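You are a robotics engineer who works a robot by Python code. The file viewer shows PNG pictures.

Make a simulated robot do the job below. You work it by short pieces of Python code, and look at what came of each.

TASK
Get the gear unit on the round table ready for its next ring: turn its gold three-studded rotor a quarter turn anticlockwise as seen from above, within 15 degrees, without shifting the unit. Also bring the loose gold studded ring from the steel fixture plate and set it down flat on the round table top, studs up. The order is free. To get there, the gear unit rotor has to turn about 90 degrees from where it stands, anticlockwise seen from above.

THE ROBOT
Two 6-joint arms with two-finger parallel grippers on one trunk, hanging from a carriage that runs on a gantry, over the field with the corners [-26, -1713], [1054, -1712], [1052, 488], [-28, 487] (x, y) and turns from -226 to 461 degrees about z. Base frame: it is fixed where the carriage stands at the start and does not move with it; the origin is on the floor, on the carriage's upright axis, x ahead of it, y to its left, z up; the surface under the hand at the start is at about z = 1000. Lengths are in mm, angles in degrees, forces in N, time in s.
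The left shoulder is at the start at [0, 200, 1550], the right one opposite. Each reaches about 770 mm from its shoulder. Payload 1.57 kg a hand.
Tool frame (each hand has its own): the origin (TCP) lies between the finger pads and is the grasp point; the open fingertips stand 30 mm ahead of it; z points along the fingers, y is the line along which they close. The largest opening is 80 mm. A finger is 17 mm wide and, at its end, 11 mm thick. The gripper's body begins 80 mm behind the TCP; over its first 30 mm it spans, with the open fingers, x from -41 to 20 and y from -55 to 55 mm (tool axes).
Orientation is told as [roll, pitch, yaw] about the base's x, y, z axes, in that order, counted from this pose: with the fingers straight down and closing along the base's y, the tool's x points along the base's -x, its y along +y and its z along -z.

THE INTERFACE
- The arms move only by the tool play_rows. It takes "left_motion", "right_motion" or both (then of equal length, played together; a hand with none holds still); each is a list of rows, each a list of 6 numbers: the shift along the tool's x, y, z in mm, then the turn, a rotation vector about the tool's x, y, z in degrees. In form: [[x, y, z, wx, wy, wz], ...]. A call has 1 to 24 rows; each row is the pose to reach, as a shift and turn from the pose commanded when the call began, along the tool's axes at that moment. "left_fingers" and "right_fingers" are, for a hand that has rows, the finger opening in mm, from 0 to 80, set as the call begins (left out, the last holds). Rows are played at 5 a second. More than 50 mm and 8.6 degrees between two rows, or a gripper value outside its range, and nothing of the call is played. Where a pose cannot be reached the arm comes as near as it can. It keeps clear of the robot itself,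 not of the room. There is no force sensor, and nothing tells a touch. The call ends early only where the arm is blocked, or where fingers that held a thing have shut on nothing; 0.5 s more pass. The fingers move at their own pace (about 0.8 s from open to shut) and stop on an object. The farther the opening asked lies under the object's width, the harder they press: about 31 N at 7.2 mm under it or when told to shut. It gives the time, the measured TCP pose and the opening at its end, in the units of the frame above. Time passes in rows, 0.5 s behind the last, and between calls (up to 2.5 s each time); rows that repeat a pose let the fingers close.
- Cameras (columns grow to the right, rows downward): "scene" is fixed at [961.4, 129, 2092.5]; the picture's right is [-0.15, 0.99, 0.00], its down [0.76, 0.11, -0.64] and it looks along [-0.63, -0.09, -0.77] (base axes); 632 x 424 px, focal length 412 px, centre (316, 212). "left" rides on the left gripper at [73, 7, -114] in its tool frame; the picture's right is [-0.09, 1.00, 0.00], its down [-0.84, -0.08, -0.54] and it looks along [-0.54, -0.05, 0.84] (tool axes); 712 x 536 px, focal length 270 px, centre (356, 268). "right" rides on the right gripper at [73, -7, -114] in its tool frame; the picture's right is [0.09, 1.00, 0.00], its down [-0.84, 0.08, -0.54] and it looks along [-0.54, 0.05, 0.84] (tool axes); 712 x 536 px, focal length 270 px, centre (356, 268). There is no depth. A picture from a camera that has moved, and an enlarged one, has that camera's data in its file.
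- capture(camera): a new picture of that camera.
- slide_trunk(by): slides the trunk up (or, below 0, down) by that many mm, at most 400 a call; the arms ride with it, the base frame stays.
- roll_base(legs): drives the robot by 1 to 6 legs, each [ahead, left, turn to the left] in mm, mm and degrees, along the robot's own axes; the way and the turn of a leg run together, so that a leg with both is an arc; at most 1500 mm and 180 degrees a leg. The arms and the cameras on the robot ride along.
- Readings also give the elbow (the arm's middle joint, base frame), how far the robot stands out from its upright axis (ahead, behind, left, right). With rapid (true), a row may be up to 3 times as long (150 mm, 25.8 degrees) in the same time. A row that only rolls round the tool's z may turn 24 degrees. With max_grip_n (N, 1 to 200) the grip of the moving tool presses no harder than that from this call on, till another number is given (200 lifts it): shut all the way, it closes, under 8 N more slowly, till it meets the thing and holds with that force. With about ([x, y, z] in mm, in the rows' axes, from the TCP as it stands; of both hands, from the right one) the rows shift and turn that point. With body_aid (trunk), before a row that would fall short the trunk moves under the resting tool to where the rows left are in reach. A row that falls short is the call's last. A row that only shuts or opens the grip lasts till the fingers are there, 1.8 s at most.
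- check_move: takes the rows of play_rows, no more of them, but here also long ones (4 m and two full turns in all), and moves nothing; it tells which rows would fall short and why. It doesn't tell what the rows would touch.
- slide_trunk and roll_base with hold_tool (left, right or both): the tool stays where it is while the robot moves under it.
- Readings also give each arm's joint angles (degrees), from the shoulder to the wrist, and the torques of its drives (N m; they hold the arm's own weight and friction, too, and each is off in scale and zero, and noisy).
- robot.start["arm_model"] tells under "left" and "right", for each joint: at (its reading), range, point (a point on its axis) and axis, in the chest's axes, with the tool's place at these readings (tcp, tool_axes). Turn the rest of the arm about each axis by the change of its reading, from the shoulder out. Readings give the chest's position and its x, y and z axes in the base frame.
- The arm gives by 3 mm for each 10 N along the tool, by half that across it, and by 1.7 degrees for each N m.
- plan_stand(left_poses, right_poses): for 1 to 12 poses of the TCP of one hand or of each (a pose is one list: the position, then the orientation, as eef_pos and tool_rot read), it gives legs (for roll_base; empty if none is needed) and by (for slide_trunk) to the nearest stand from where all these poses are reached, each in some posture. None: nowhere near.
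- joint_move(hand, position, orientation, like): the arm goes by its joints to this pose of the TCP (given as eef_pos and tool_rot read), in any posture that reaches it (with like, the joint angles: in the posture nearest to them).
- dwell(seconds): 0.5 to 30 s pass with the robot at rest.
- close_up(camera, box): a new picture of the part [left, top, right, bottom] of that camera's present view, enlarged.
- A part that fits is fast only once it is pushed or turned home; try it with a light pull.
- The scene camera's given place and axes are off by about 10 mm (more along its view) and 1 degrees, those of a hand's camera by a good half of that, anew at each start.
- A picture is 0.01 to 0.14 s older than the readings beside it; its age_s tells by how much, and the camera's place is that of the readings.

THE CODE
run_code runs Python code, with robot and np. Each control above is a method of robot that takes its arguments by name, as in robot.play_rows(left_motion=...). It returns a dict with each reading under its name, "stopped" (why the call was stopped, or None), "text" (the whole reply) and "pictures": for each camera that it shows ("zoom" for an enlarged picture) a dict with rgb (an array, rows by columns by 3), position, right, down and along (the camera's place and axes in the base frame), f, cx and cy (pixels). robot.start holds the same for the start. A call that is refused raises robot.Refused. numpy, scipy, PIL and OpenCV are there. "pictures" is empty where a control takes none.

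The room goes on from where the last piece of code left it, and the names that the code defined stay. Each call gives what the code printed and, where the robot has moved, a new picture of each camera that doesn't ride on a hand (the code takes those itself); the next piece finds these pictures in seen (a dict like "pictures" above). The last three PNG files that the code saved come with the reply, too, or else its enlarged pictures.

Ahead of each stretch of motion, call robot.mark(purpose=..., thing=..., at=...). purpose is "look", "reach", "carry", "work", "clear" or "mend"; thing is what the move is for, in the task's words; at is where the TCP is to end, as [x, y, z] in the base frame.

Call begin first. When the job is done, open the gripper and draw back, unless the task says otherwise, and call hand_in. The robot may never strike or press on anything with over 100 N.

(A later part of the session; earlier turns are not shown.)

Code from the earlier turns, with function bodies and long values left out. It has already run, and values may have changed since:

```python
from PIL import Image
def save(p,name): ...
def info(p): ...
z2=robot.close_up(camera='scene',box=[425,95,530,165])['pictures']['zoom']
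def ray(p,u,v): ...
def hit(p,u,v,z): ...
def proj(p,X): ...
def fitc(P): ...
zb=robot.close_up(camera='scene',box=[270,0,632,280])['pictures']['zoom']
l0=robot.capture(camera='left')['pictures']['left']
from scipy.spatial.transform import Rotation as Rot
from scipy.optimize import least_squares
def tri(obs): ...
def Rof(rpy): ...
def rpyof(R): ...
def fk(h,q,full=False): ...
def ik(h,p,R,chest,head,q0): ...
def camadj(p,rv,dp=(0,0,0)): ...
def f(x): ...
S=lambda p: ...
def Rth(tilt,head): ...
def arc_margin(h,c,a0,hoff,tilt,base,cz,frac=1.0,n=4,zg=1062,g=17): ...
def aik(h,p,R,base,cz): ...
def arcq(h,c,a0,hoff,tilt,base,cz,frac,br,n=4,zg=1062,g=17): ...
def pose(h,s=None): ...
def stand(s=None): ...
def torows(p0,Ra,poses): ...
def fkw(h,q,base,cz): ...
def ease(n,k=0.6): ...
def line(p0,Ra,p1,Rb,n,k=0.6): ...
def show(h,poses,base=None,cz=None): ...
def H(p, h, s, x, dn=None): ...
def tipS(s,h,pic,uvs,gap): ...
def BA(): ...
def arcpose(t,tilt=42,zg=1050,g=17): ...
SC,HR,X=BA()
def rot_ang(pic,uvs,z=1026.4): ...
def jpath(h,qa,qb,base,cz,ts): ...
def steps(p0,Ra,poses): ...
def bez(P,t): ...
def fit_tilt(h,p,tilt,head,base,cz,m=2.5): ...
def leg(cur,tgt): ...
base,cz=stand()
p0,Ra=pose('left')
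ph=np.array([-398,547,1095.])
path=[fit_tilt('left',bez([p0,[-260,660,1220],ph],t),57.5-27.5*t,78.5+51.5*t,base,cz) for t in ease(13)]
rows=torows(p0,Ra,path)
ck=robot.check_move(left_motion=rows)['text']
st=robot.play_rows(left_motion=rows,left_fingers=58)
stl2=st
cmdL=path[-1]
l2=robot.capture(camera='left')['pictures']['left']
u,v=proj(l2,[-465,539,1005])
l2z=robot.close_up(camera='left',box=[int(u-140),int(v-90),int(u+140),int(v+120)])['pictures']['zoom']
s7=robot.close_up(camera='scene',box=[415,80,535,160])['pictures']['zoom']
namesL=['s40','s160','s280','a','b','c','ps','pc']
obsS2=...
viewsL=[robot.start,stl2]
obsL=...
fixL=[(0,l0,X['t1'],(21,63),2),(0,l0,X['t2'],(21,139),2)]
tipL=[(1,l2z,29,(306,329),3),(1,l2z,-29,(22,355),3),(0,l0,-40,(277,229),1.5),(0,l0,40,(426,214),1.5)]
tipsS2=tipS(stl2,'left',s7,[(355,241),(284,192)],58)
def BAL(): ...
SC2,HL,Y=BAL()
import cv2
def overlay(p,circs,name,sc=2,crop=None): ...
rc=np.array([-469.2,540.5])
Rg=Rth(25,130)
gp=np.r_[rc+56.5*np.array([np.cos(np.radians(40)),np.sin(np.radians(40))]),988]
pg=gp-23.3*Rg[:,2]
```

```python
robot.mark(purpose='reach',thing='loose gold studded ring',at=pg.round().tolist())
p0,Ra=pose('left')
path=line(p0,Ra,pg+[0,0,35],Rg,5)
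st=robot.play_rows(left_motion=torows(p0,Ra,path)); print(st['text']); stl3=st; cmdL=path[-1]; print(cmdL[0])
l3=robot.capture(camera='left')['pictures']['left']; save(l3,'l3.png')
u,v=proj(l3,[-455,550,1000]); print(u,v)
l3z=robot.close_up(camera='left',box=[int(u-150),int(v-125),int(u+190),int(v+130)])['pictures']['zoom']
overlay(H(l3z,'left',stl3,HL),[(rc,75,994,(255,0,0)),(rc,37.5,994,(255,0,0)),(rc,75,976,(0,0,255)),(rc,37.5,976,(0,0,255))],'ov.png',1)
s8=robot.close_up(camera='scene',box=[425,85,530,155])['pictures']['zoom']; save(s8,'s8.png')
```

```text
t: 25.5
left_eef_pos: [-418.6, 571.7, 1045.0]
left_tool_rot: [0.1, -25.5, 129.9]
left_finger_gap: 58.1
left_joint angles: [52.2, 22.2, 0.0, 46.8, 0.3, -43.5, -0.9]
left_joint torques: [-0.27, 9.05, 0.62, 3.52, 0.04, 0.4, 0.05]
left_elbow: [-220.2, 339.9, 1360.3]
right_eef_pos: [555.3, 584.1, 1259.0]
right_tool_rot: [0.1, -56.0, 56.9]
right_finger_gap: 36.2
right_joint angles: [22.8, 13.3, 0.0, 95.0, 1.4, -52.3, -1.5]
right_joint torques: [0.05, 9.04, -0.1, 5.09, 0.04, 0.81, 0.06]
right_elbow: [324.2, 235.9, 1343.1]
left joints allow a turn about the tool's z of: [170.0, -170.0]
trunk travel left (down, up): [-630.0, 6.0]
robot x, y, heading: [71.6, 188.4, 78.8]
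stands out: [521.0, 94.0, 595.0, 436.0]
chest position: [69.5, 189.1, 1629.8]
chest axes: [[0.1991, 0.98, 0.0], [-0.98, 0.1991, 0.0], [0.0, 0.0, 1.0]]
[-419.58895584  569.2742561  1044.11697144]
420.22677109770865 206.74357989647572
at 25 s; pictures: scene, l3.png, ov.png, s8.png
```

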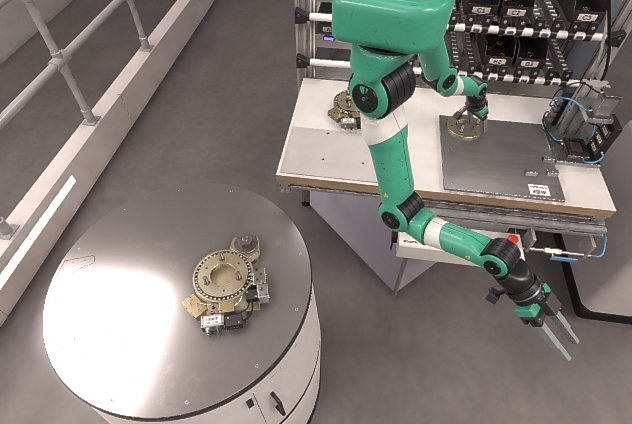

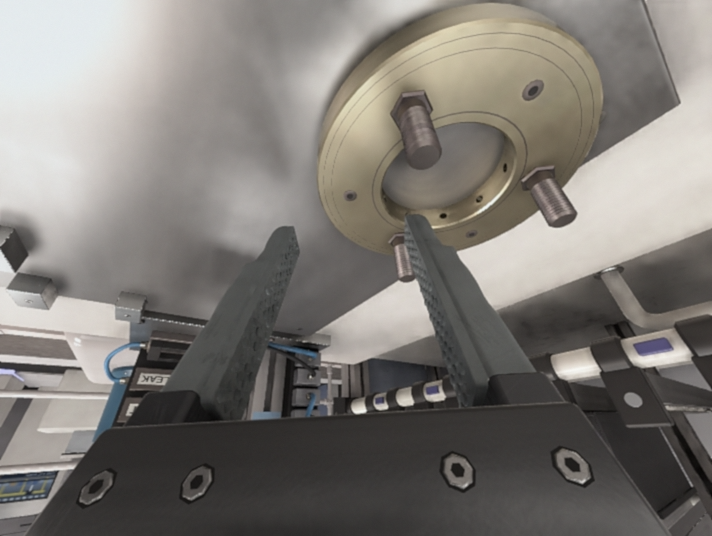

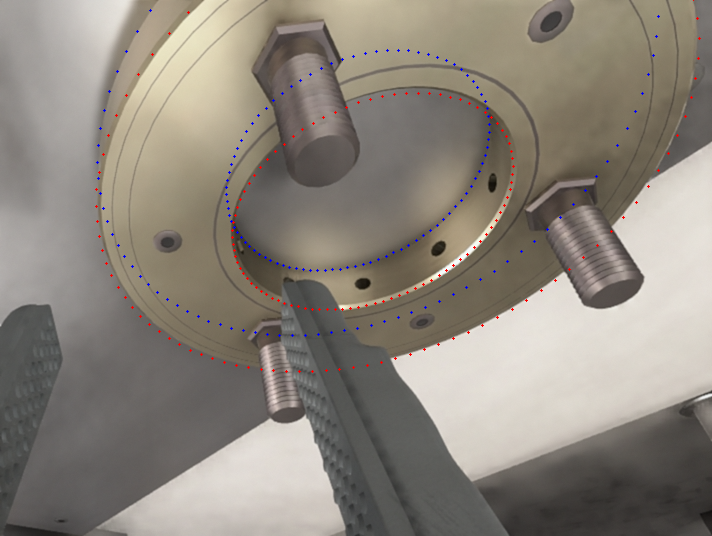

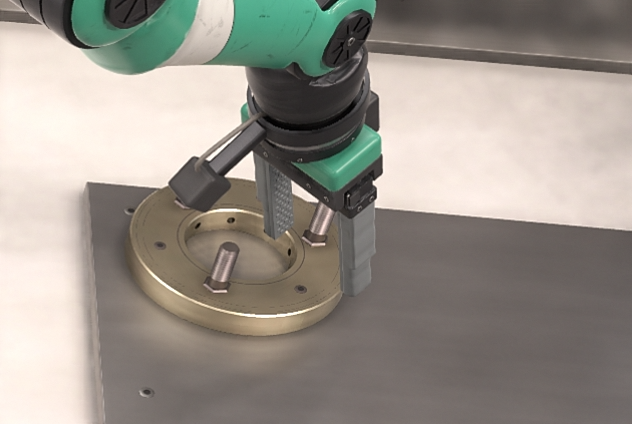

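```python
viewsL.append(stl3)
obsL+=[('s40',2,l3z,167.5,241,1.5),('s160',2,l3z,422,321.5,1.5),('s280',2,l3z,551,19.5,1.5),('a',2,l3z,323,162,2),('b',2,l3z,287,415,1.5),('c',2,l3z,615,294,1.5),('pc',2,l3,680,102,1.5)]
tipsS2+=tipS(stl3,'left',s8,[(353,293),(277,235)],58)
SC2,HL,Y=BAL()
rc=(fitc(np.array([Y[n] for n in namesL[:3]]))[0]*2+fitc(np.array([Y[n] for n in 'abc']))[0])/3; ztop=Y['s40'][2]
p,R=pose('left'); gp=np.r_[rc+56.3*np.array([np.cos(np.radians(40)),np.sin(np.radians(40))]),ztop-6]
e=R.T@(gp-(p-[0,0,35])); print(rc,ztop,e, 'tip low', (p+R@[5.6,0,30])[2]-35-(ztop-18))
```

```text
cost 15.821294675791505 50 sc [ 0.15 -0.71 -0.13 -0.57 -3.07 -3.72] hc [-0.51 -0.22  0.2  -8.93  1.49  6.1 ]
s40 [-426.   576.5  994.9] [1.2 1.2 1.4]
s160 [-521.8  559.5  995. ] [1.7 1.2 1.4]
s280 [-458.1  485.7  995. ] [1.4 0.9 1.4]
a [-419.8  520.3 1028.5] [1.3 1.  1.4]
b [-480.3  591.1 1028.5] [1.6 1.3 1.4]
c [-507.5  506.8 1028.5] [1.8 1.  1.4]
ps [-517.9  472.7  976.8] [5.6 1.3 4.8]
pc [-547.7  444.2  974.9] [3.  1.1 2.3]
(array([-469.00221412,  540.64111804]), np.float64(56.017399412460854)) (array([-467.862338  ,  540.52685688]), np.float64(52.100478774309444))
[-468.62225541  540.60303098] 994.9426759865395 [ 1.54822259  1.98312349 22.59504166] tip low 3.568944582307836
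at 25 s; pictures: none, as the robot has not moved
```

```python
st=robot.slide_trunk(by=-35); print(st['stopped'],st['left_eef_pos'],st['left_tool_rot'],st['left_joint torques']); assert st['stopped'] is None
l4=robot.capture(camera='left')['pictures']['left']; save(l4,'l4.png'); stl4=st
assert abs(st['left_eef_pos'][2]-1009.5)<3
st=robot.play_rows(left_motion=[[0]*6],left_fingers=0); print(st['text']); stl5=st
l5=robot.capture(camera='left')['pictures']['left']; save(l5,'l5.png')
s9=robot.close_up(camera='scene',box=[425,85,530,155])['pictures']['zoom']; save(s9,'s9.png')
```

```text
None [-416.7, 571.1, 1010.0] [0.2, -25.5, 129.9] [0.18, 9.54, 0.56, 3.14, 0.11, 0.56, 0.01]
t: 27.6
left_eef_pos: [-419.5, 570.5, 1008.9]
left_tool_rot: [0.4, -25.1, 129.9]
left_finger_gap: 38.6
left_joint angles: [52.2, 22.5, 0.0, 46.6, 0.1, -43.9, -0.7]
left_joint torques: [-1.29, 10.11, 0.56, 3.35, 0.54, 0.58, -0.2]
left_elbow: [-220.0, 341.1, 1329.9]
right_eef_pos: [555.0, 583.8, 1224.5]
right_tool_rot: [0.1, -56.0, 56.9]
right_finger_gap: 36.2
right_joint angles: [22.8, 13.3, 0.0, 94.9, 1.4, -52.3, -1.5]
right_joint torques: [0.13, 9.0, -0.06, 4.98, 0.08, 0.83, 0.02]
right_elbow: [321.8, 235.4, 1308.3]
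left joints allow a turn about the tool's z of: [170.0, -170.0]
trunk travel left (down, up): [-595.0, 41.0]
robot x, y, heading: [71.6, 188.4, 78.8]
stands out: [521.0, 94.0, 589.0, 436.0]
chest position: [68.8, 188.8, 1595.2]
chest axes: [[0.199, 0.98, -0.0004], [-0.98, 0.199, 0.0002], [0.0002, 0.0003, 1.0]]
at 28 s; pictures: scene, l4.png, l5.png, s9.png
```

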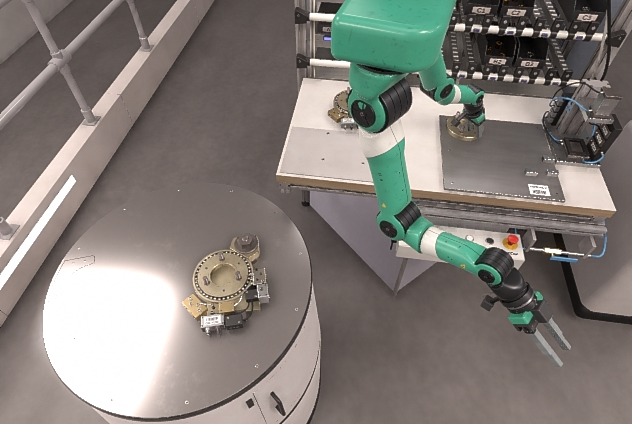

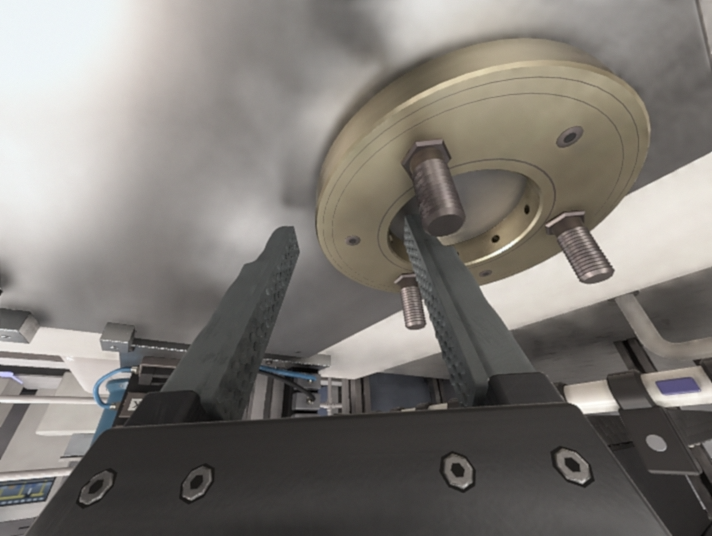

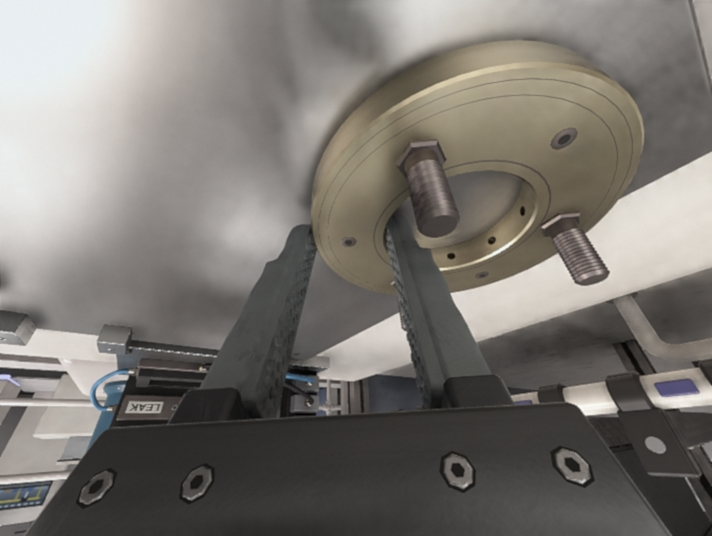

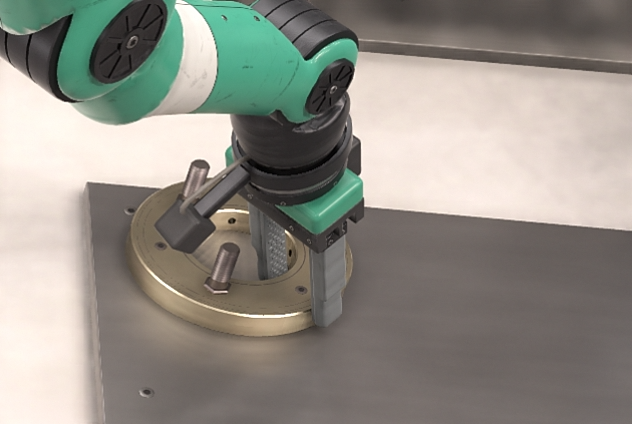

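```python
robot.mark(purpose='carry',thing='loose gold studded ring',at=[120,-400,1033])
st=robot.slide_trunk(by=38); print(st['text']); stl6=st
l6=robot.capture(camera='left')['pictures']['left']; save(l6,'l6.png')
s10=robot.close_up(camera='scene',box=[425,85,530,155])['pictures']['zoom']; save(s10,'s10.png')
```

```text
t: 29.1
left_eef_pos: [-418.4, 571.8, 1053.6]
left_tool_rot: [0.4, -25.2, 129.6]
left_finger_gap: 0.0
left_joint angles: [52.1, 21.6, 0.0, 49.4, 0.1, -45.9, -1.0]
left_joint torques: [0.25, 9.44, 0.56, 3.15, 0.18, 0.48, -0.04]
left_elbow: [-218.8, 334.8, 1364.5]
right_eef_pos: [555.7, 585.0, 1263.4]
right_tool_rot: [0.1, -56.0, 56.9]
right_finger_gap: 36.2
right_joint angles: [22.8, 13.3, 0.0, 95.0, 1.3, -52.4, -1.5]
right_joint torques: [0.16, 9.42, 0.11, 5.09, 0.13, 0.81, 0.01]
right_elbow: [325.0, 234.9, 1348.2]
trunk travel left (down, up): [-635.0, 1.0]
robot x, y, heading: [71.6, 188.4, 78.8]
stands out: [521.0, 94.0, 576.0, 436.0]
chest position: [69.9, 189.7, 1632.3]
chest axes: [[0.1991, 0.98, 0.0], [-0.98, 0.1991, 0.0], [0.0, 0.0, 1.0]]
stopped: the held thing left the tool; the commanded pose is now the measured one
at 29 s; pictures: scene, l6.png, s10.png
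```

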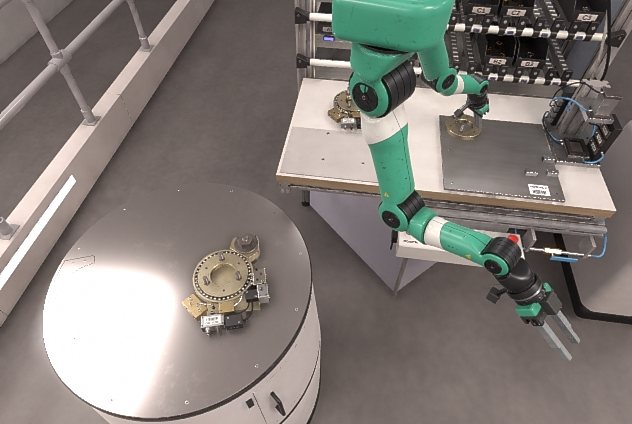

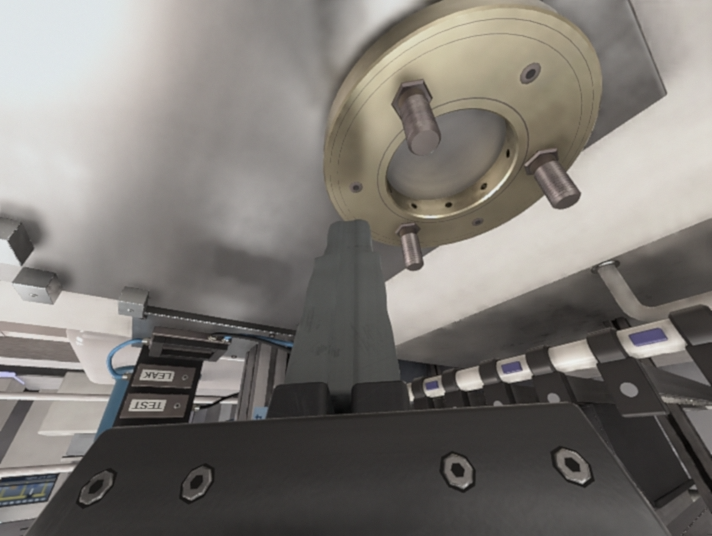

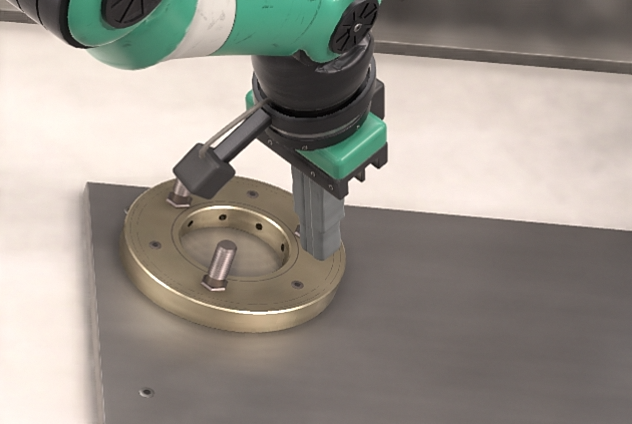

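```python
pl=H(l6,'left',stl6,HL)
B=np.array([hit(pl,u,v,ztop) for u,v in [(357,188),(477,222),(530,73)]]); c_,r_,_=fitc(B); print(c_,r_,np.degrees(np.arctan2(B[:,1]-c_[1],B[:,0]-c_[0])))
S2=lambda p: camadj(p,SC2[:3],SC2[3:])
B=np.array([hit(S2(s10),u,v,ztop) for u,v in [(298,284),(253,194),(155,244)]]); c2,r_,_=fitc(B); print(c2,r_,np.degrees(np.arctan2(B[:,1]-c2[1],B[:,0]-c2[0])))
print('stud c',hit(pl,569,203,ztop+33.6),'a',hit(pl,425,141,ztop+33.6),'b',hit(pl,415,266,ztop+33.6))
rc=(c_+c2)/2
def dirv(a): return np.array([np.cos(np.radians(a)),np.sin(np.radians(a))])
def gR(ang,tilt):
    R=Rth(tilt,ang+90); return np.r_[rc+56.3*dirv(ang),ztop-6]-23*R[:,2],R
def gL(head,tilt):
    R=Rth(tilt,head); return np.r_[rc+52.2*dirv(221),ztop+21]-16*R[:,2],R
res=[]
for ang,tr in ((50,30),(55,30),(55,33)):
  for hl,tl in ((105,35),(110,35),(105,40),(115,35)):
    best=(-99,)
    for by in range(260,481,20):
      for hd in range(120,181,5):
        for z_ in (1500,1515,1530):
            m=[]
            for h,g in (('right',gR(ang,tr)),('left',gL(hl,tl))):
                for dz in (0,20):
                    s=aik(h,g[0]+[0,0,dz],g[1],(-18,by,hd),z_); m.append(s[0][0] if s else -99)
            if min(m)>best[0]: best=(round(min(m),1),by,hd,z_)
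    print(ang,tr,hl,tl,best)
```

```text
[-470.4686479   536.03135964] 55.36627618935967 [ 43.22216731 162.10486087 -75.72894971]
[-472.12237007  537.34874532] 56.11263743456474 [ 43.20469475 162.92583379 -77.63126854]
stud c [-508.67057787  501.03466703 1028.54267599] a [-420.24648633  517.84425387 1028.54267599] b [-482.96774982  584.67763908 1028.54267599]
50 30 105 35 (np.float64(-1.7), 300, 150, 1530)
50 30 110 35 (np.float64(-0.3), 280, 150, 1530)
50 30 105 40 (np.float64(-1.7), 300, 150, 1530)
50 30 115 35 (np.float64(-0.3), 280, 150, 1530)
55 30 105 35 (np.float64(-0.9), 300, 150, 1530)
55 30 110 35 (np.float64(1.3), 280, 150, 1530)
55 30 105 40 (np.float64(-0.1), 300, 150, 1530)
55 30 115 35 (np.float64(1.3), 280, 150, 1530)
55 33 105 35 (np.float64(-0.9), 300, 150, 1530)
55 33 110 35 (np.float64(2.4), 280, 150, 1530)
55 33 105 40 (np.float64(1.8), 300, 150, 1530)
55 33 115 35 (np.float64(3.2), 280, 150, 1530)
at 29 s; pictures: none, as the robot has not moved
```

```python
def gL(head,tilt):
    R=Rth(tilt,head); return np.r_[rc+52.2*dirv(223),ztop+21]-16*R[:,2],R
def handpts(p,R):
    g=np.mgrid[-41:20:5j,-55:55:9j,-110:-80:3j].reshape(3,-1).T
    cam=np.mgrid[50:96:3j,-28:28:3j,-137:-100:3j].reshape(3,-1).T
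    w=np.array([[42*np.cos(a),42*np.sin(a),z] for a in np.linspace(0,6.28,12) for z in (-130,-170,-225)])
    return p+np.r_[g,cam,w]@R.T
from scipy.spatial.distance import cdist
for ang,tr in ((56,32),(60,35),(64,36)):
  for hl,tl in ((110,38),(115,38),(120,38),(115,42)):
    out=[]
    for z_ in (1530,1545,1560):
      best=(-99,)
      for by in range(260,421,15):
        for hd in range(135,171,3):
            m=[]
            for h,g in (('right',gR(ang,tr)),('left',gL(hl,tl))):
                for dz in (0,15):
                    s=aik(h,g[0]+[0,0,dz],g[1],(-12,by,hd),z_); m.append(s[0][0] if s else -99)
            if min(m)>best[0]: best=(round(float(min(m)),1),by,hd,z_)
      out.append(best)
    print(ang,tr,hl,tl,'gap',round(cdist(handpts(*gR(ang,tr)),handpts(*gL(hl,tl))).min()),out)
```

```text
56 32 110 38 gap 24 [(5.5, 290, 150, 1530), (4.4, 335, 153, 1545), (2.8, 395, 159, 1560)]
56 32 115 38 gap 20 [(5.5, 290, 150, 1530), (5.9, 320, 153, 1545), (3.1, 380, 159, 1560)]
56 32 120 38 gap 16 [(5.5, 290, 150, 1530), (5.9, 305, 153, 1545), (3.6, 365, 159, 1560)]
56 32 115 42 gap 23 [(5.5, 290, 150, 1530), (5.9, 320, 153, 1545), (3.1, 380, 159, 1560)]
60 35 110 38 gap 27 [(5.8, 290, 150, 1530), (4.4, 335, 153, 1545), (3.8, 380, 156, 1560)]
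60 35 115 38 gap 22 [(6.8, 275, 150, 1530), (8.4, 320, 153, 1545), (6.6, 380, 159, 1560)]
60 35 120 38 gap 19 [(9.7, 275, 150, 1530), (9.4, 320, 153, 1545), (7.3, 365, 159, 1560)]
60 35 115 42 gap 26 [(9.7, 275, 150, 1530), (9.4, 320, 153, 1545), (6.6, 380, 159, 1560)]
64 36 110 38 gap 30 [(5.8, 290, 150, 1530), (4.4, 335, 153, 1545), (3.8, 380, 156, 1560)]
64 36 115 38 gap 26 [(6.8, 275, 150, 1530), (8.4, 320, 153, 1545), (7.6, 365, 156, 1560)]
64 36 120 38 gap 21 [(10.3, 275, 150, 1530), (9.5, 320, 153, 1545), (9.2, 350, 156, 1560)]
64 36 115 42 gap 29 [(10.0, 290, 150, 1530), (11.4, 320, 153, 1545), (8.6, 365, 156, 1560)]
at 29 s; pictures: none, as the robot has not moved
```

```python
for ang,tr in ((62,35),):
  for hl,tl in ((100,45),(105,45),(108,44),(110,45)):
    out=[]
    for z_ in (1520,1535,1550):
      best=(-99,)
      for by in range(260,421,10):
        for hd in range(135,171,3):
            m=[]
            for h,g in (('right',gR(ang,tr)),('left',gL(hl,tl))):
                for dz in (0,15):
                    s=aik(h,g[0]+[0,0,dz],g[1],(-12,by,hd),z_); m.append(s[0][0] if s else -99)
            if min(m)>best[0]: best=(round(float(min(m)),1),by,hd,z_)
      out.append(best)
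    print(ang,tr,hl,tl,'gap',round(cdist(handpts(*gR(ang,tr)),handpts(*gL(hl,tl))).min()),out)
tgt=(-12,305,150)
show('right',[gR(62,35)],tgt,1535); show('left',[gL(107,45)],tgt,1535)
mid=(np.array([-470,515,1120.]),Rth(45,128))
cur=np.array(st['robot x, y, heading'])
for t in np.linspace(0,1,5): show('left',[mid],cur+(np.array(tgt)-cur)*t,1632)
lg=leg(cur,tgt); print(lg)
for t in np.linspace(0.01,1,6):
    th=np.radians(lg[2])*t; a=np.radians(cur[2])+th/2; k=np.sin(th/2)/(th/2)*t
    print((cur[:2]+k*np.array([np.cos(a)*lg[0]-np.sin(a)*lg[1],np.sin(a)*lg[0]+np.cos(a)*lg[1]])).round())
print(tri([(S2(zb),501,242),(H(l2,'left',stl2,HL),161,262)]))
zp=robot.close_up(camera='scene',box=[480,60,632,200])['pictures']['zoom']; save(zp,'zp.png')
```

```text
62 35 100 45 gap 48 [(4.0, 280, 147, 1520), (1.1, 330, 150, 1535), (-1.0, 380, 153, 1550)]
62 35 105 45 gap 42 [(6.7, 270, 147, 1520), (6.5, 310, 150, 1535), (4.0, 360, 153, 1550)]
62 35 108 44 gap 38 [(7.1, 280, 150, 1520), (8.9, 300, 150, 1535), (6.4, 350, 153, 1550)]
62 35 110 45 gap 36 [(7.9, 270, 150, 1520), (9.0, 300, 150, 1535), (7.9, 340, 153, 1550)]
[-433.  580. 1008.] [  0. -35. 152.] (10, [-24.0, 35.0, 0.0, 35.0, -20.0, -38.0, 35.0])
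[-506.  490. 1027.] [ -0. -45. 107.] (10, [-1.0, 34.0, 0.0, 35.0, 45.0, -42.0, -70.0])
[-470.  515. 1120.] [  0. -45. 128.] (12, [68.0, 6.0, 0.0, 79.0, 20.0, -43.0, -28.0])
[-470.  515. 1120.] [  0. -45. 128.] (14, [42.0, 6.0, 0.0, 78.0, 12.0, -41.0, -17.0])
[-470.  515. 1120.] [  0. -45. 128.] (16, [20.0, 10.0, 0.0, 73.0, 7.0, -39.0, -10.0])
[-470.  515. 1120.] [  0. -45. 128.] (19, [1.0, 16.0, 0.0, 65.0, 6.0, -36.0, -9.0])
[-470.  515. 1120.] [  0. -45. 128.] (22, [-15.0, 22.0, 0.0, 55.0, 10.0, -33.0, -13.0])
[150.2, 29.8, 71.2]
[ 72. 190.]
[ 67. 220.]
[ 56. 248.]
[ 38. 272.]
[ 15. 292.]
[-12. 305.]
(array([-318.12139076,  837.02941225,  988.50910381]), [5.2, 5.2])
at 29 s; pictures: zp.png
```

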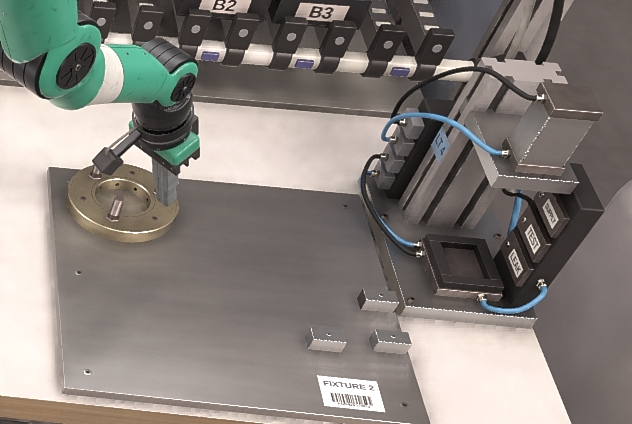

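```python
base,cz=stand(); pL,RL=pose('left'); pR,RR=pose('right'); n=8
pathL=[(bez([pL,pL+[0,0,50],mid[0]],t),Rth(25.2+19.8*t,129.6-1.6*t)) for t in ease(n)]
qR=np.array(st['right_joint angles']); off=pR-fkw('right',qR,base,cz)[0]
pathR=[(p+off,R) for p,R in jpath('right',qR,[-9,20,0,70,-5,-45,8],base,cz,ease(n))]
show('left',pathL); print(steps(pL,RL,pathL)); print(steps(pR,RR,pathR)); tgt=(-14,303,150)
e=fkw('right',[-9,20,0,70,-5,-45,8],tgt,cz); print(e[0],cdist(handpts(*e),handpts(*mid)).min())
rl,rr=torows(pL,RL,pathL),torows(pR,RR,pathR)
ck=robot.check_move(left_motion=rl,right_motion=rr)['text']; print(ck); assert 'every row' in ck
robot.mark(purpose='mend',thing='loose gold studded ring',at=gL(107,45)[0].round().tolist())
st=robot.play_rows(left_motion=rl,right_motion=rr,left_fingers=36,right_fingers=54); print(st['stopped'],st['left_eef_pos'],st['right_eef_pos']); assert st['stopped'] is None
st=robot.roll_base(legs=[leg(st['robot x, y, heading'],tgt)],hold_tool='left'); print(st['text']); st7=st
l7=robot.capture(camera='left')['pictures']['left']; save(l7,'l7.png')
r7=robot.capture(camera='right')['pictures']['right']; save(r7,'r7.png')
```

```text
[-419.  571. 1061.] [  0. -27. 129.] (8, [52.0, 20.0, 0.0, 54.0, 1.0, -47.0, -2.0])
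[-420.  570. 1072.] [  0. -29. 129.] (7, [53.0, 17.0, 0.0, 60.0, 1.0, -48.0, -3.0])
[-424.  565. 1084.] [  0. -32. 129.] (7, [54.0, 14.0, 0.0, 66.0, 2.0, -48.0, -5.0])
[-431.  558. 1095.] [  0. -35. 129.] (7, [56.0, 12.0, 0.0, 71.0, 4.0, -48.0, -8.0])
[-441.  547. 1105.] [ -0. -38. 129.] (9, [59.0, 9.0, 0.0, 75.0, 8.0, -46.0, -12.0])
[-452.  535. 1112.] [  0. -41. 128.] (10, [62.0, 8.0, 0.0, 77.0, 12.0, -45.0, -18.0])
[-462.  523. 1117.] [  0. -43. 128.] (11, [66.0, 7.0, 0.0, 78.0, 16.0, -44.0, -24.0])
[-470.  515. 1120.] [  0. -45. 128.] (12, [68.0, 6.0, 0.0, 78.0, 20.0, -43.0, -28.0])
[(7, 1.6), (11, 2.3), (13, 2.9), (15, 3.2), (17, 3.2), (18, 2.9), (16, 2.3), (12, 1.5)]
[(22, 2.3), (34, 3.2), (42, 3.9), (47, 4.3), (47, 4.4), (43, 4.0), (34, 3.3), (22, 2.1)]
[-403.27620302  678.4147442  1167.14323164] 84.15833409195582
every row is in reach
None [-471.2, 514.3, 1119.2] [299.5, 676.6, 1171.1]
t: 41.7
left_eef_pos: [-467.3, 513.3, 1120.6]
left_tool_rot: [0.5, -44.7, 127.6]
left_finger_gap: 36.0
left_joint angles: [-15.1, 21.4, 0.0, 55.9, 8.1, -32.9, -11.7]
left_joint torques: [0.01, 9.38, 0.59, 4.17, 0.14, 0.73, 0.03]
left_elbow: [-213.3, 231.2, 1361.1]
right_eef_pos: [-398.7, 676.1, 1171.8]
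right_tool_rot: [0.6, -45.4, 152.5]
right_finger_gap: 54.1
right_joint angles: [-9.3, 19.2, 0.0, 71.8, -5.4, -45.8, 8.3]
right_joint torques: [0.2, 10.14, 0.19, 4.86, 0.02, 0.71, 0.0]
right_elbow: [-36.5, 521.5, 1360.0]
trunk travel left (down, up): [-633.0, 3.0]
robot x, y, heading: [-11.8, 300.8, 149.5]
stands out: [551.0, 94.0, 277.0, 272.0]
chest position: [-12.9, 301.4, 1634.6]
chest axes: [[-0.8624, 0.5061, 0.0], [-0.5061, -0.8624, 0.0], [0.0, 0.0, 1.0]]
at 42 s; pictures: scene, l7.png, r7.png
```

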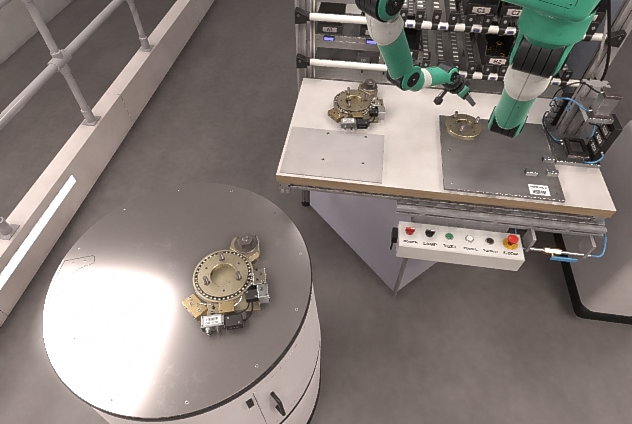

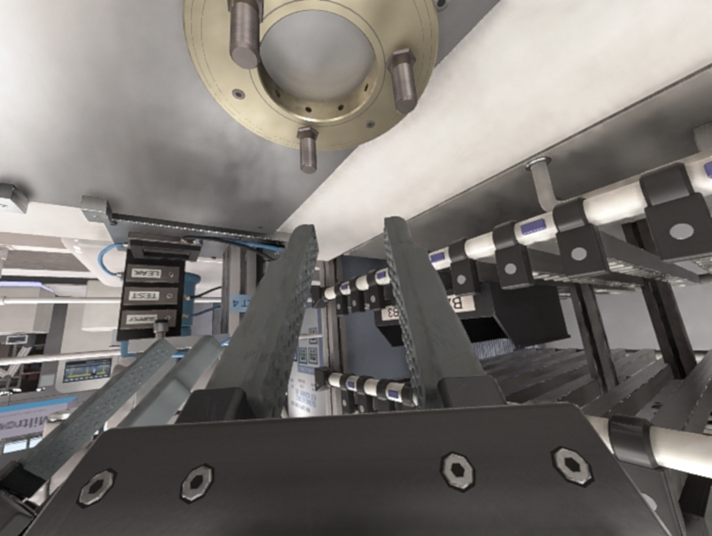

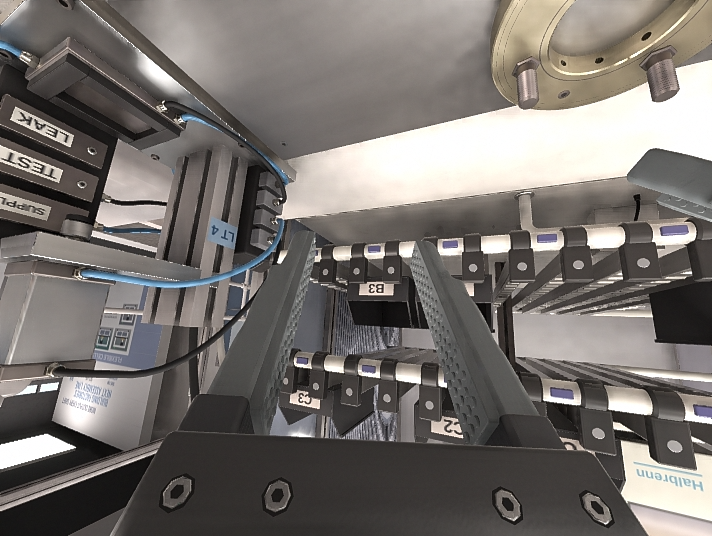

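```python
zt=ztop+33.6
pl=H(l7,'left',st7,HL); pr=H(r7,'right',st7,HR)
print('c',hit(pl,406,105,zt),hit(pr,666,95,zt),'b',hit(pl,309,169,zt),hit(pr,528,103,zt))
base,cz=stand(); pL,RL=pose('left'); pR,RR=pose('right')
GL=gL(107,45); GR=gR(62,35); up=np.array([0,0,124.])
pathL=line(pL,RL,GL[0]+up,GL[1],6); pathR=line(pR,RR,GR[0]+up,GR[1],6)
show('left',pathL[-1:]+[(GL[0]+[0,0,100],GL[1])]); show('right',pathR[-1:]+[(GR[0]+[0,0,100],GR[1])])
print([round(cdist(handpts(*a),handpts(*b)).min()) for a,b in zip(pathL,pathR)])
rl,rr=torows(pL,RL,pathL),torows(pR,RR,pathR)
ck=robot.check_move(left_motion=rl+torows(pL,RL,[(GL[0]+[0,0,100],GL[1])]),right_motion=rr+torows(pR,RR,[(GR[0]+[0,0,100],GR[1])]))['text']; print(ck); assert 'every row' in ck
robot.mark(purpose='reach',thing='loose gold studded ring',at=GR[0].round().tolist())
st=robot.play_rows(left_motion=rl,right_motion=rr); print(st['stopped'],st['left_eef_pos'],st['right_eef_pos'],pathL[-1][0],pathR[-1][0]); assert st['stopped'] is None
assert np.linalg.norm(pose('left')[0]-pathL[-1][0])<6 and np.linalg.norm(pose('right')[0]-pathR[-1][0])<6
st=robot.slide_trunk(by=-100); print(st['text']); st8=st
l8=robot.capture(camera='left')['pictures']['left']; save(l8,'l8.png')
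r8=robot.capture(camera='right')['pictures']['right']; save(r8,'r8.png')
s11=robot.close_up(camera='scene',box=[415,80,535,160])['pictures']['zoom']; save(s11,'s11.png')
```

```text
c [-507.01644002  499.66957524 1028.54267599] [-503.34250951  505.07352492 1028.54267599] b [-484.86303423  583.72648719 1028.54267599] [-480.72744791  588.74314736 1028.54267599]
[-506.  490. 1151.] [  0. -45. 107.] (6, [-1.0, 30.0, 0.0, 48.0, 39.0, -49.0, -60.0])
[-506.  490. 1127.] [ -0. -45. 107.] (9, [-1.0, 34.0, 0.0, 34.0, 45.0, -42.0, -69.0])
[-433.  580. 1132.] [  0. -35. 152.] (8, [-24.0, 32.0, 0.0, 47.0, -17.0, -47.0, 29.0])
[-433.  580. 1108.] [  0. -35. 152.] (8, [-24.0, 36.0, 0.0, 33.0, -20.0, -37.0, 34.0])
[78, 70, 61, 52, 44, 40]
every row is in reach
None [-508.5, 490.3, 1150.4] [-435.4, 579.5, 1131.8] [-506.16436397  490.27038484 1151.25638449] [-433.21618752  580.20661196 1131.78317301]
t: 46.1
left_eef_pos: [-506.9, 491.1, 1050.1]
left_tool_rot: [-0.1, -45.1, 107.2]
left_finger_gap: 36.0
left_joint angles: [-0.7, 29.7, 0.0, 49.2, 38.6, -49.2, -59.7]
left_joint torques: [0.3, 11.69, 0.55, 3.64, 0.71, 0.48, -0.03]
left_elbow: [-267.6, 220.9, 1286.3]
right_eef_pos: [-436.7, 580.4, 1032.2]
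right_tool_rot: [0.2, -35.1, 152.1]
right_finger_gap: 54.1
right_joint angles: [-23.9, 31.1, 0.0, 48.6, -16.1, -47.7, 28.8]
right_joint torques: [0.15, 12.23, 0.14, 4.32, -0.23, 0.57, 0.02]
right_elbow: [-96.6, 496.6, 1294.3]
trunk travel left (down, up): [-533.0, 103.0]
robot x, y, heading: [-11.8, 300.8, 149.5]
stands out: [560.0, 94.0, 263.0, 283.0]
chest position: [-13.0, 302.2, 1534.0]
chest axes: [[-0.8625, 0.5061, 0.0], [-0.5061, -0.8625, 0.0], [0.0, 0.0, 1.0]]
at 46 s; pictures: scene, l8.png, r8.png, s11.png
```

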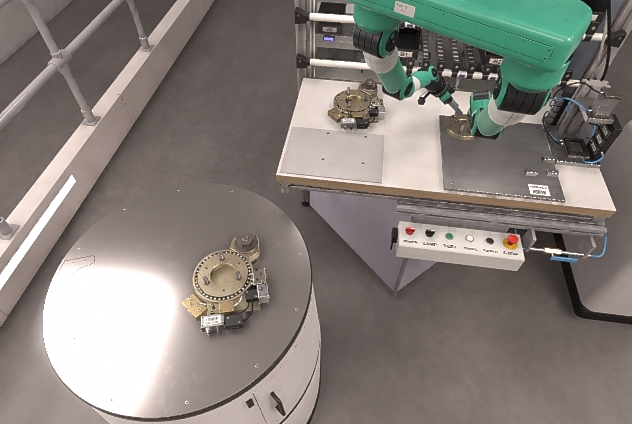

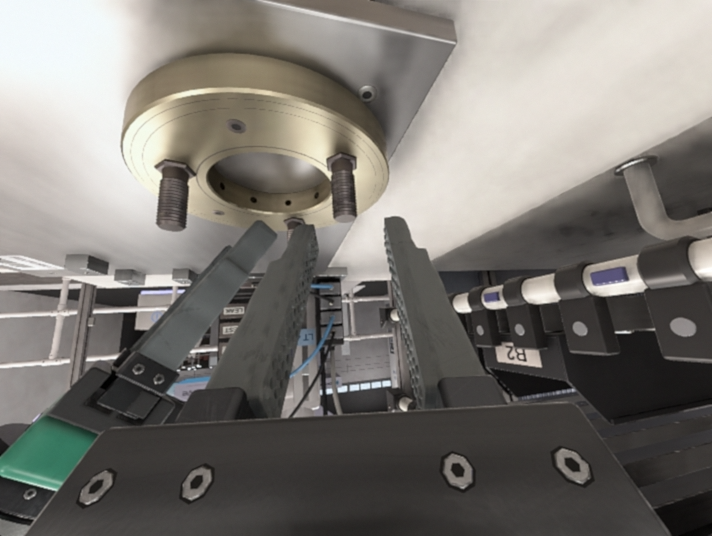

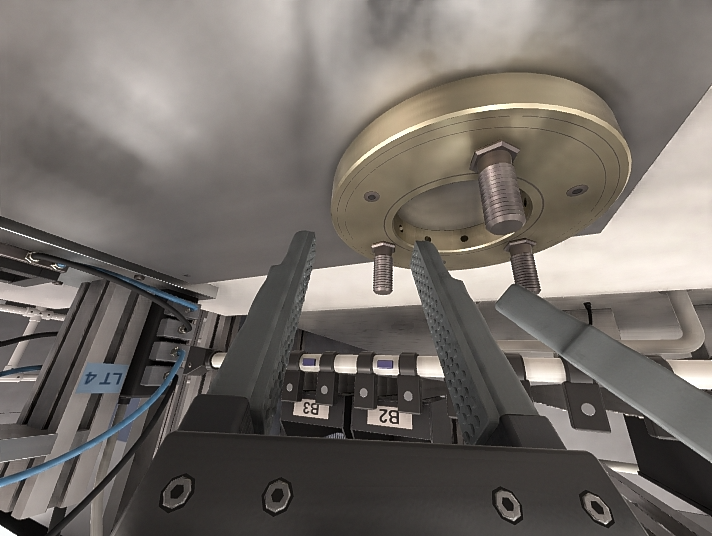

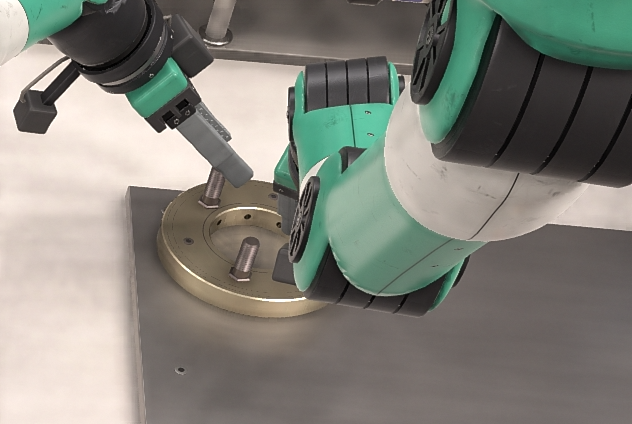

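```python
l8z=robot.close_up(camera='left',box=[110,40,410,265])['pictures']['zoom']; save(l8z,'l8z.png')
r8z=robot.close_up(camera='right',box=[320,65,640,305])['pictures']['zoom']; save(r8z,'r8z.png')
```

```text
at 46 s; pictures: l8z.png, r8z.png
```

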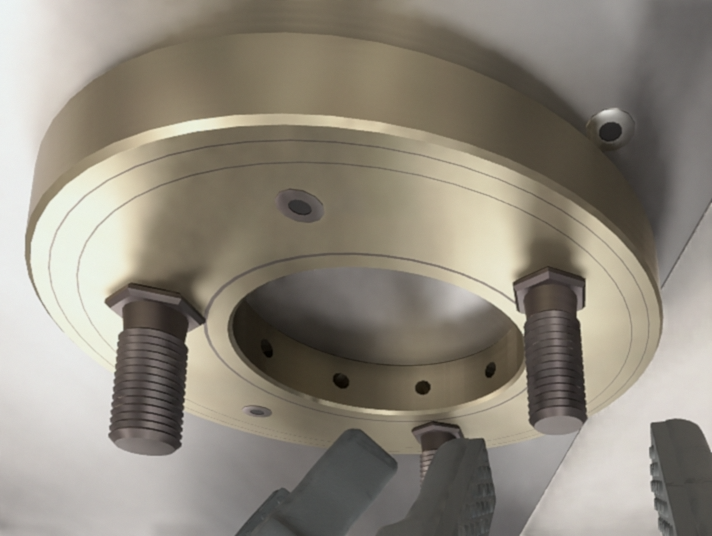

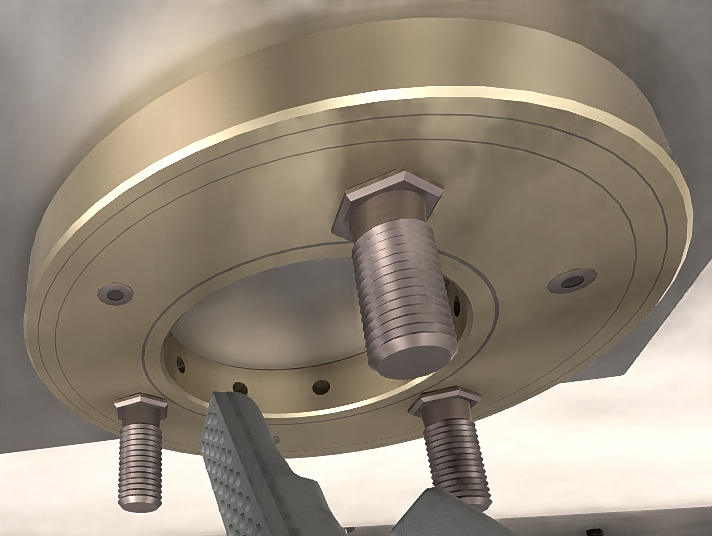

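```python
c_old=np.r_[fitc(np.array([Y[n] for n in namesL[:3]]))[0],ztop]
MOD={n:Y[n]-c_old for n in namesL[:6]}
def pnp(p,obs,x0,free=False):
    def f(x):
        R=Rot.from_euler('xyz',[x[4],x[5],0],degrees=True).as_matrix()@Rot.from_euler('z',x[3],degrees=True).as_matrix()
        return np.r_[np.concatenate([proj(p,x[:3]+R@MOD[n])-uv for n,uv in obs.items()]),x[4:]/(30 if free else .2)]
    s=least_squares(f,np.r_[x0,0,0]); print(s.x.round(1),s.fun.round(1)); return s.x
xl=pnp(H(l8z,'left',st8,HL),{'s280':(300.5,206.5),'s40':(257.5,411),'a':(144,446),'c':(559,425)},[*rc,ztop,3])
xr=pnp(H(r8z,'right',st8,HR),{'s280':(572,281),'s40':(115,294),'a':(414,362),'b':(140,507)},[*rc,ztop,3])
cL=xl[:3]+Rot.from_euler('z',xl[3],degrees=True).as_matrix()@MOD['c']; print(cL, rc+52.2*dirv(223))
pL,RL=pose('left'); pR,RR=pose('right')
GL2=(np.r_[cL[:2],xl[2]+20]-15*GL[1][:,2],GL[1]); GR2=(np.r_[xr[:2]+56.0*dirv(62),xr[2]-6.5]-23*GR[1][:,2],GR[1])
print('dL',GL2[0]-pL,'dR',GR2[0]-pR, RL.T@(GL2[0]-pL), RR.T@(GR2[0]-pR))
print('left tip over ring',(GL2[0]+GL2[1]@[5.6,0,30])[2]-xl[2],'right tip over plate',(GR2[0]+GR2[1]@[5.6,0,30])[2]-xr[2]+18)
aR=xr[:3]+Rot.from_euler('z',xr[3],degrees=True).as_matrix()@MOD['a']; print('stud a in right tool',GR2[1].T@(aR-GR2[0]))
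print('right inner tip in left tool',GL2[1].T@(GR2[0]+GR2[1]@[0,44,0]-GL2[0]))
overlay(H(r8z,'right',st8,HR),[(xr,75,xr[2],(255,0,0)),(xr,37.5,xr[2],(255,0,0)),(xr,75,xr[2]-18,(0,0,255)),(xr,37.5,xr[2]-18,(0,0,255))],'ov.png',1)
```

```text
[-4.715e+02  5.359e+02  9.925e+02  2.600e+00  1.000e-01  0.000e+00] [ 0.2  0.6  0.3 -0.8 -0.6  0.3  0.2 -0.5  0.5  0. ]
[-4.706e+02  5.384e+02  9.926e+02  2.900e+00 -1.000e-01 -1.000e-01] [ 0.2 -0.   0.5  1.  -0.  -0.6 -0.9 -0.  -0.4 -0.5]
[-508.46805145  500.31876964 1026.04824698] [-509.47217221  501.08973809]
dL [  1.53301877  -0.92437403 -27.01227881] dR [  3.99029152   1.28471682 -27.29480323] [20.07717208 -1.1594866  18.12265358] [18.08800919 -3.07462566 20.63855149]
left tip over ring 5.433600307557072 right tip over plate 2.553907646411176
stud a in right tool [ 20.13249817  48.23479804 -39.99939588]
right inner tip in left tool [-12.00131703 -65.124466    37.71528966]
at 46 s; pictures: ov.png
```

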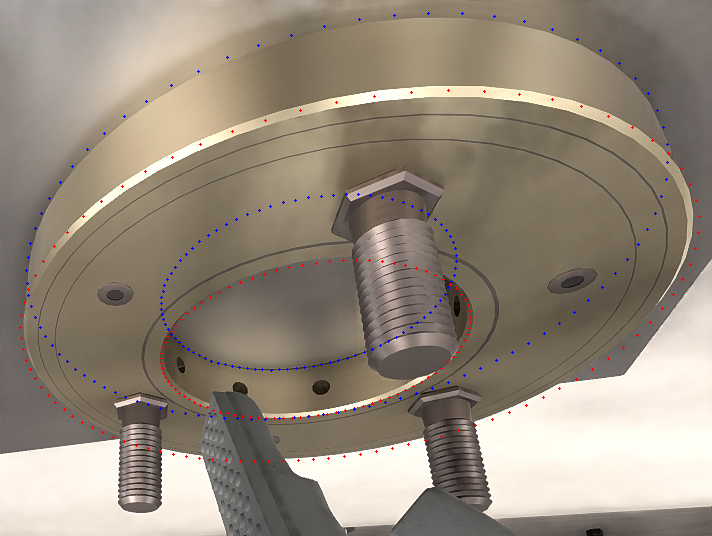

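```python
GL2=(GL2[0]+[0,0,1],GL2[1])
pathL=line(pL,RL,GL2[0],RL,3); pathR=line(pR,RR,GR2[0],RR,3)
rl,rr=torows(pL,RL,pathL),torows(pR,RR,pathR)
ck=robot.check_move(left_motion=rl,right_motion=rr)['text']; print(ck); assert 'every row' in ck
st=robot.play_rows(left_motion=rl,right_motion=rr); st9=st
def brief(s): print(s['stopped'],*[(h,s[h+'_eef_pos'],s[h+'_tool_rot'],s[h+'_finger_gap'],s[h+'_joint torques']) for h in ('left','right')],sep='\n')
brief(st); print(GL2[0],GR2[0]); assert st['stopped'] is None
eL=RL.T@(pose('left')[0]-GL2[0]); eR=RR.T@(pose('right')[0]-GR2[0]); print(eL,eR)
l9=robot.capture(camera='left')['pictures']['left']; r9=robot.capture(camera='right')['pictures']['right']
Image.fromarray(np.hstack([l9['rgb'],r9['rgb']])).save('pre.png')
assert max(np.abs(eL).max(),np.abs(eR).max())<3
st=robot.play_rows(left_motion=[[0]*6],right_motion=[[0]*6],left_fingers=0,right_fingers=0); brief(st); st10=st
l10=robot.capture(camera='left')['pictures']['left']; save(l10,'l10.png')
r10=robot.capture(camera='right')['pictures']['right']; save(r10,'r10.png')
```

```text
every row is in reach
None
('left', [-504.0, 488.4, 1024.0], [-0.1, -45.1, 107.2], 36.0, [0.08, 11.85, 0.55, 3.34, 0.68, 0.36, -0.04])
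('right', [-430.7, 582.8, 1006.4], [0.3, -35.1, 152.1], 54.1, [0.03, 12.03, -0.03, 4.36, -0.14, 0.39, -0.02])
[-505.36698123  490.17562597 1024.08772119] [-432.70970848  581.68471682 1004.90519677]
[ 1.54478041 -0.78326819 -1.42454368] [ 0.16663397 -1.91925332 -1.95087705]
None
('left', [-504.2, 487.9, 1024.2], [0.0, -45.0, 107.2], 12.8, [0.78, 11.93, 0.58, 3.83, 0.44, 0.7, 0.03])
('right', [-432.7, 580.7, 1007.4], [0.5, -35.0, 151.5], 38.0, [1.3, 10.14, -0.15, 2.95, -0.51, -0.38, -0.26])
at 48 s; pictures: scene, pre.png, l10.png, r10.png
```

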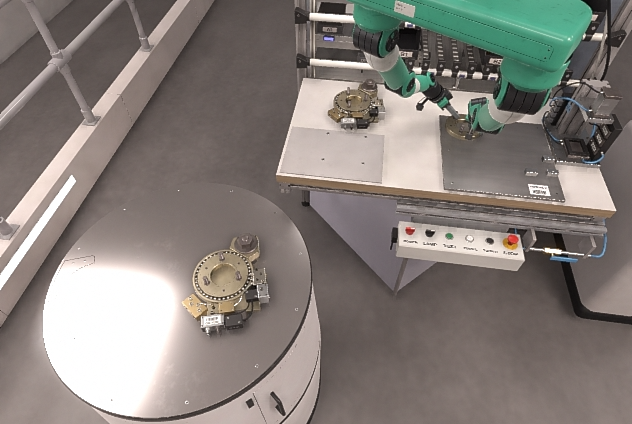

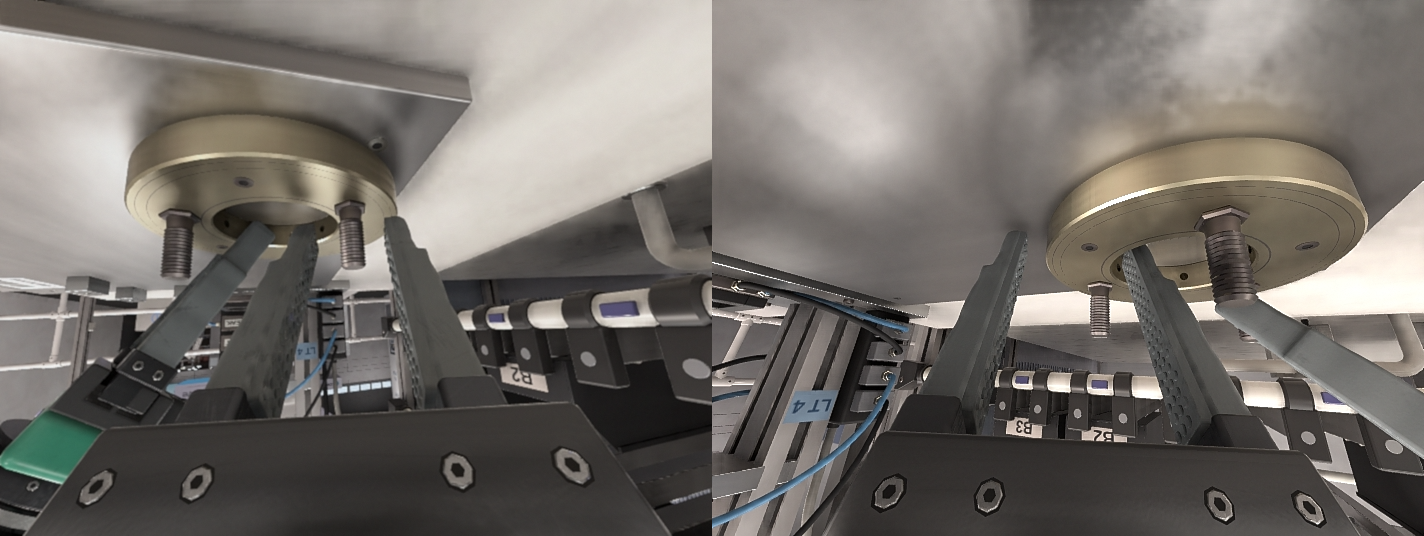

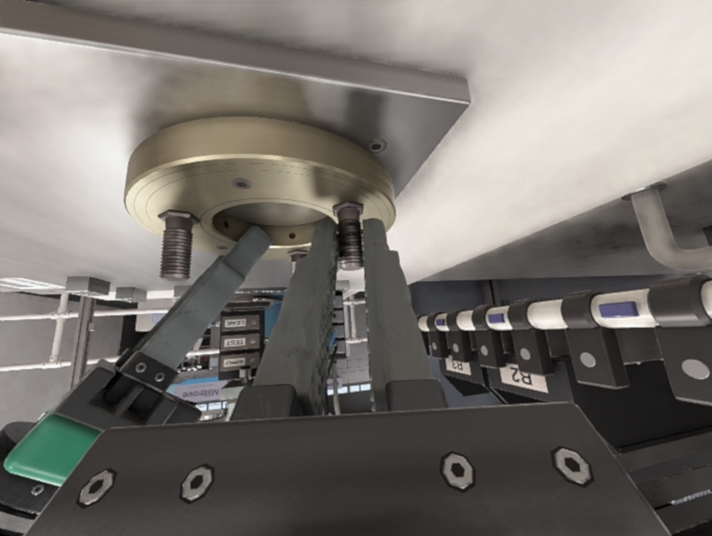

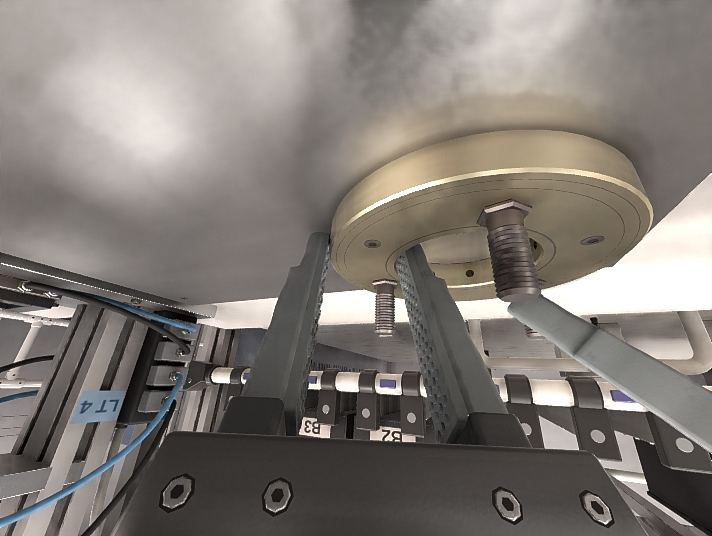

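```python
robot.mark(purpose='carry',thing='loose gold studded ring',at=[120,-430,1033])
st=robot.slide_trunk(by=14); brief(st); st11=st
l11=robot.capture(camera='left')['pictures']['left']; save(l11,'l11.png')
r11=robot.capture(camera='right')['pictures']['right']; save(r11,'r11.png')
def track(a,b,pts):
    g=lambda p: cv2.cvtColor(p['rgb'],cv2.COLOR_RGB2GRAY)
    o=[]
    for u,v in pts:
        A=cv2.resize(g(a)[v-9:v+10,u-14:u+15],None,fx=4,fy=4,interpolation=cv2.INTER_CUBIC); B=cv2.resize(g(b)[v-29:v+30,u-34:u+35],None,fx=4,fy=4,interpolation=cv2.INTER_CUBIC)
        m=cv2.matchTemplate(B,A,cv2.TM_CCOEFF_NORMED); _,mx,_,loc=cv2.minMaxLoc(m); o.append((loc[0]/4-20,loc[1]/4-20,round(mx,2)))
    return o
ptsL=[(242,184),(177,217),(348,208)]; ptsR=[(373,243),(593,240),(505,210),(385,285)]
print(track(l10,l11,ptsL),track(r10,r11,ptsR))
```

```text
None
('left', [-499.6, 487.3, 1037.0], [-0.6, -44.5, 107.4], 12.8, [2.14, 17.22, 0.62, 7.35, 1.23, 1.53, 0.03])
('right', [-427.3, 579.9, 1019.2], [0.1, -34.5, 152.0], 38.0, [1.49, 14.88, 0.02, 6.81, -0.98, 0.9, -0.1])
[(-0.25, 0.0, 1.0), (0.25, 0.0, 0.99), (0.0, 0.0, 0.99)] [(0.0, 0.0, 0.97), (-0.25, 0.75, 0.94), (0.0, 0.0, 0.99), (-0.25, 0.0, 0.97)]
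at 49 s; pictures: scene, l11.png, r11.png
```

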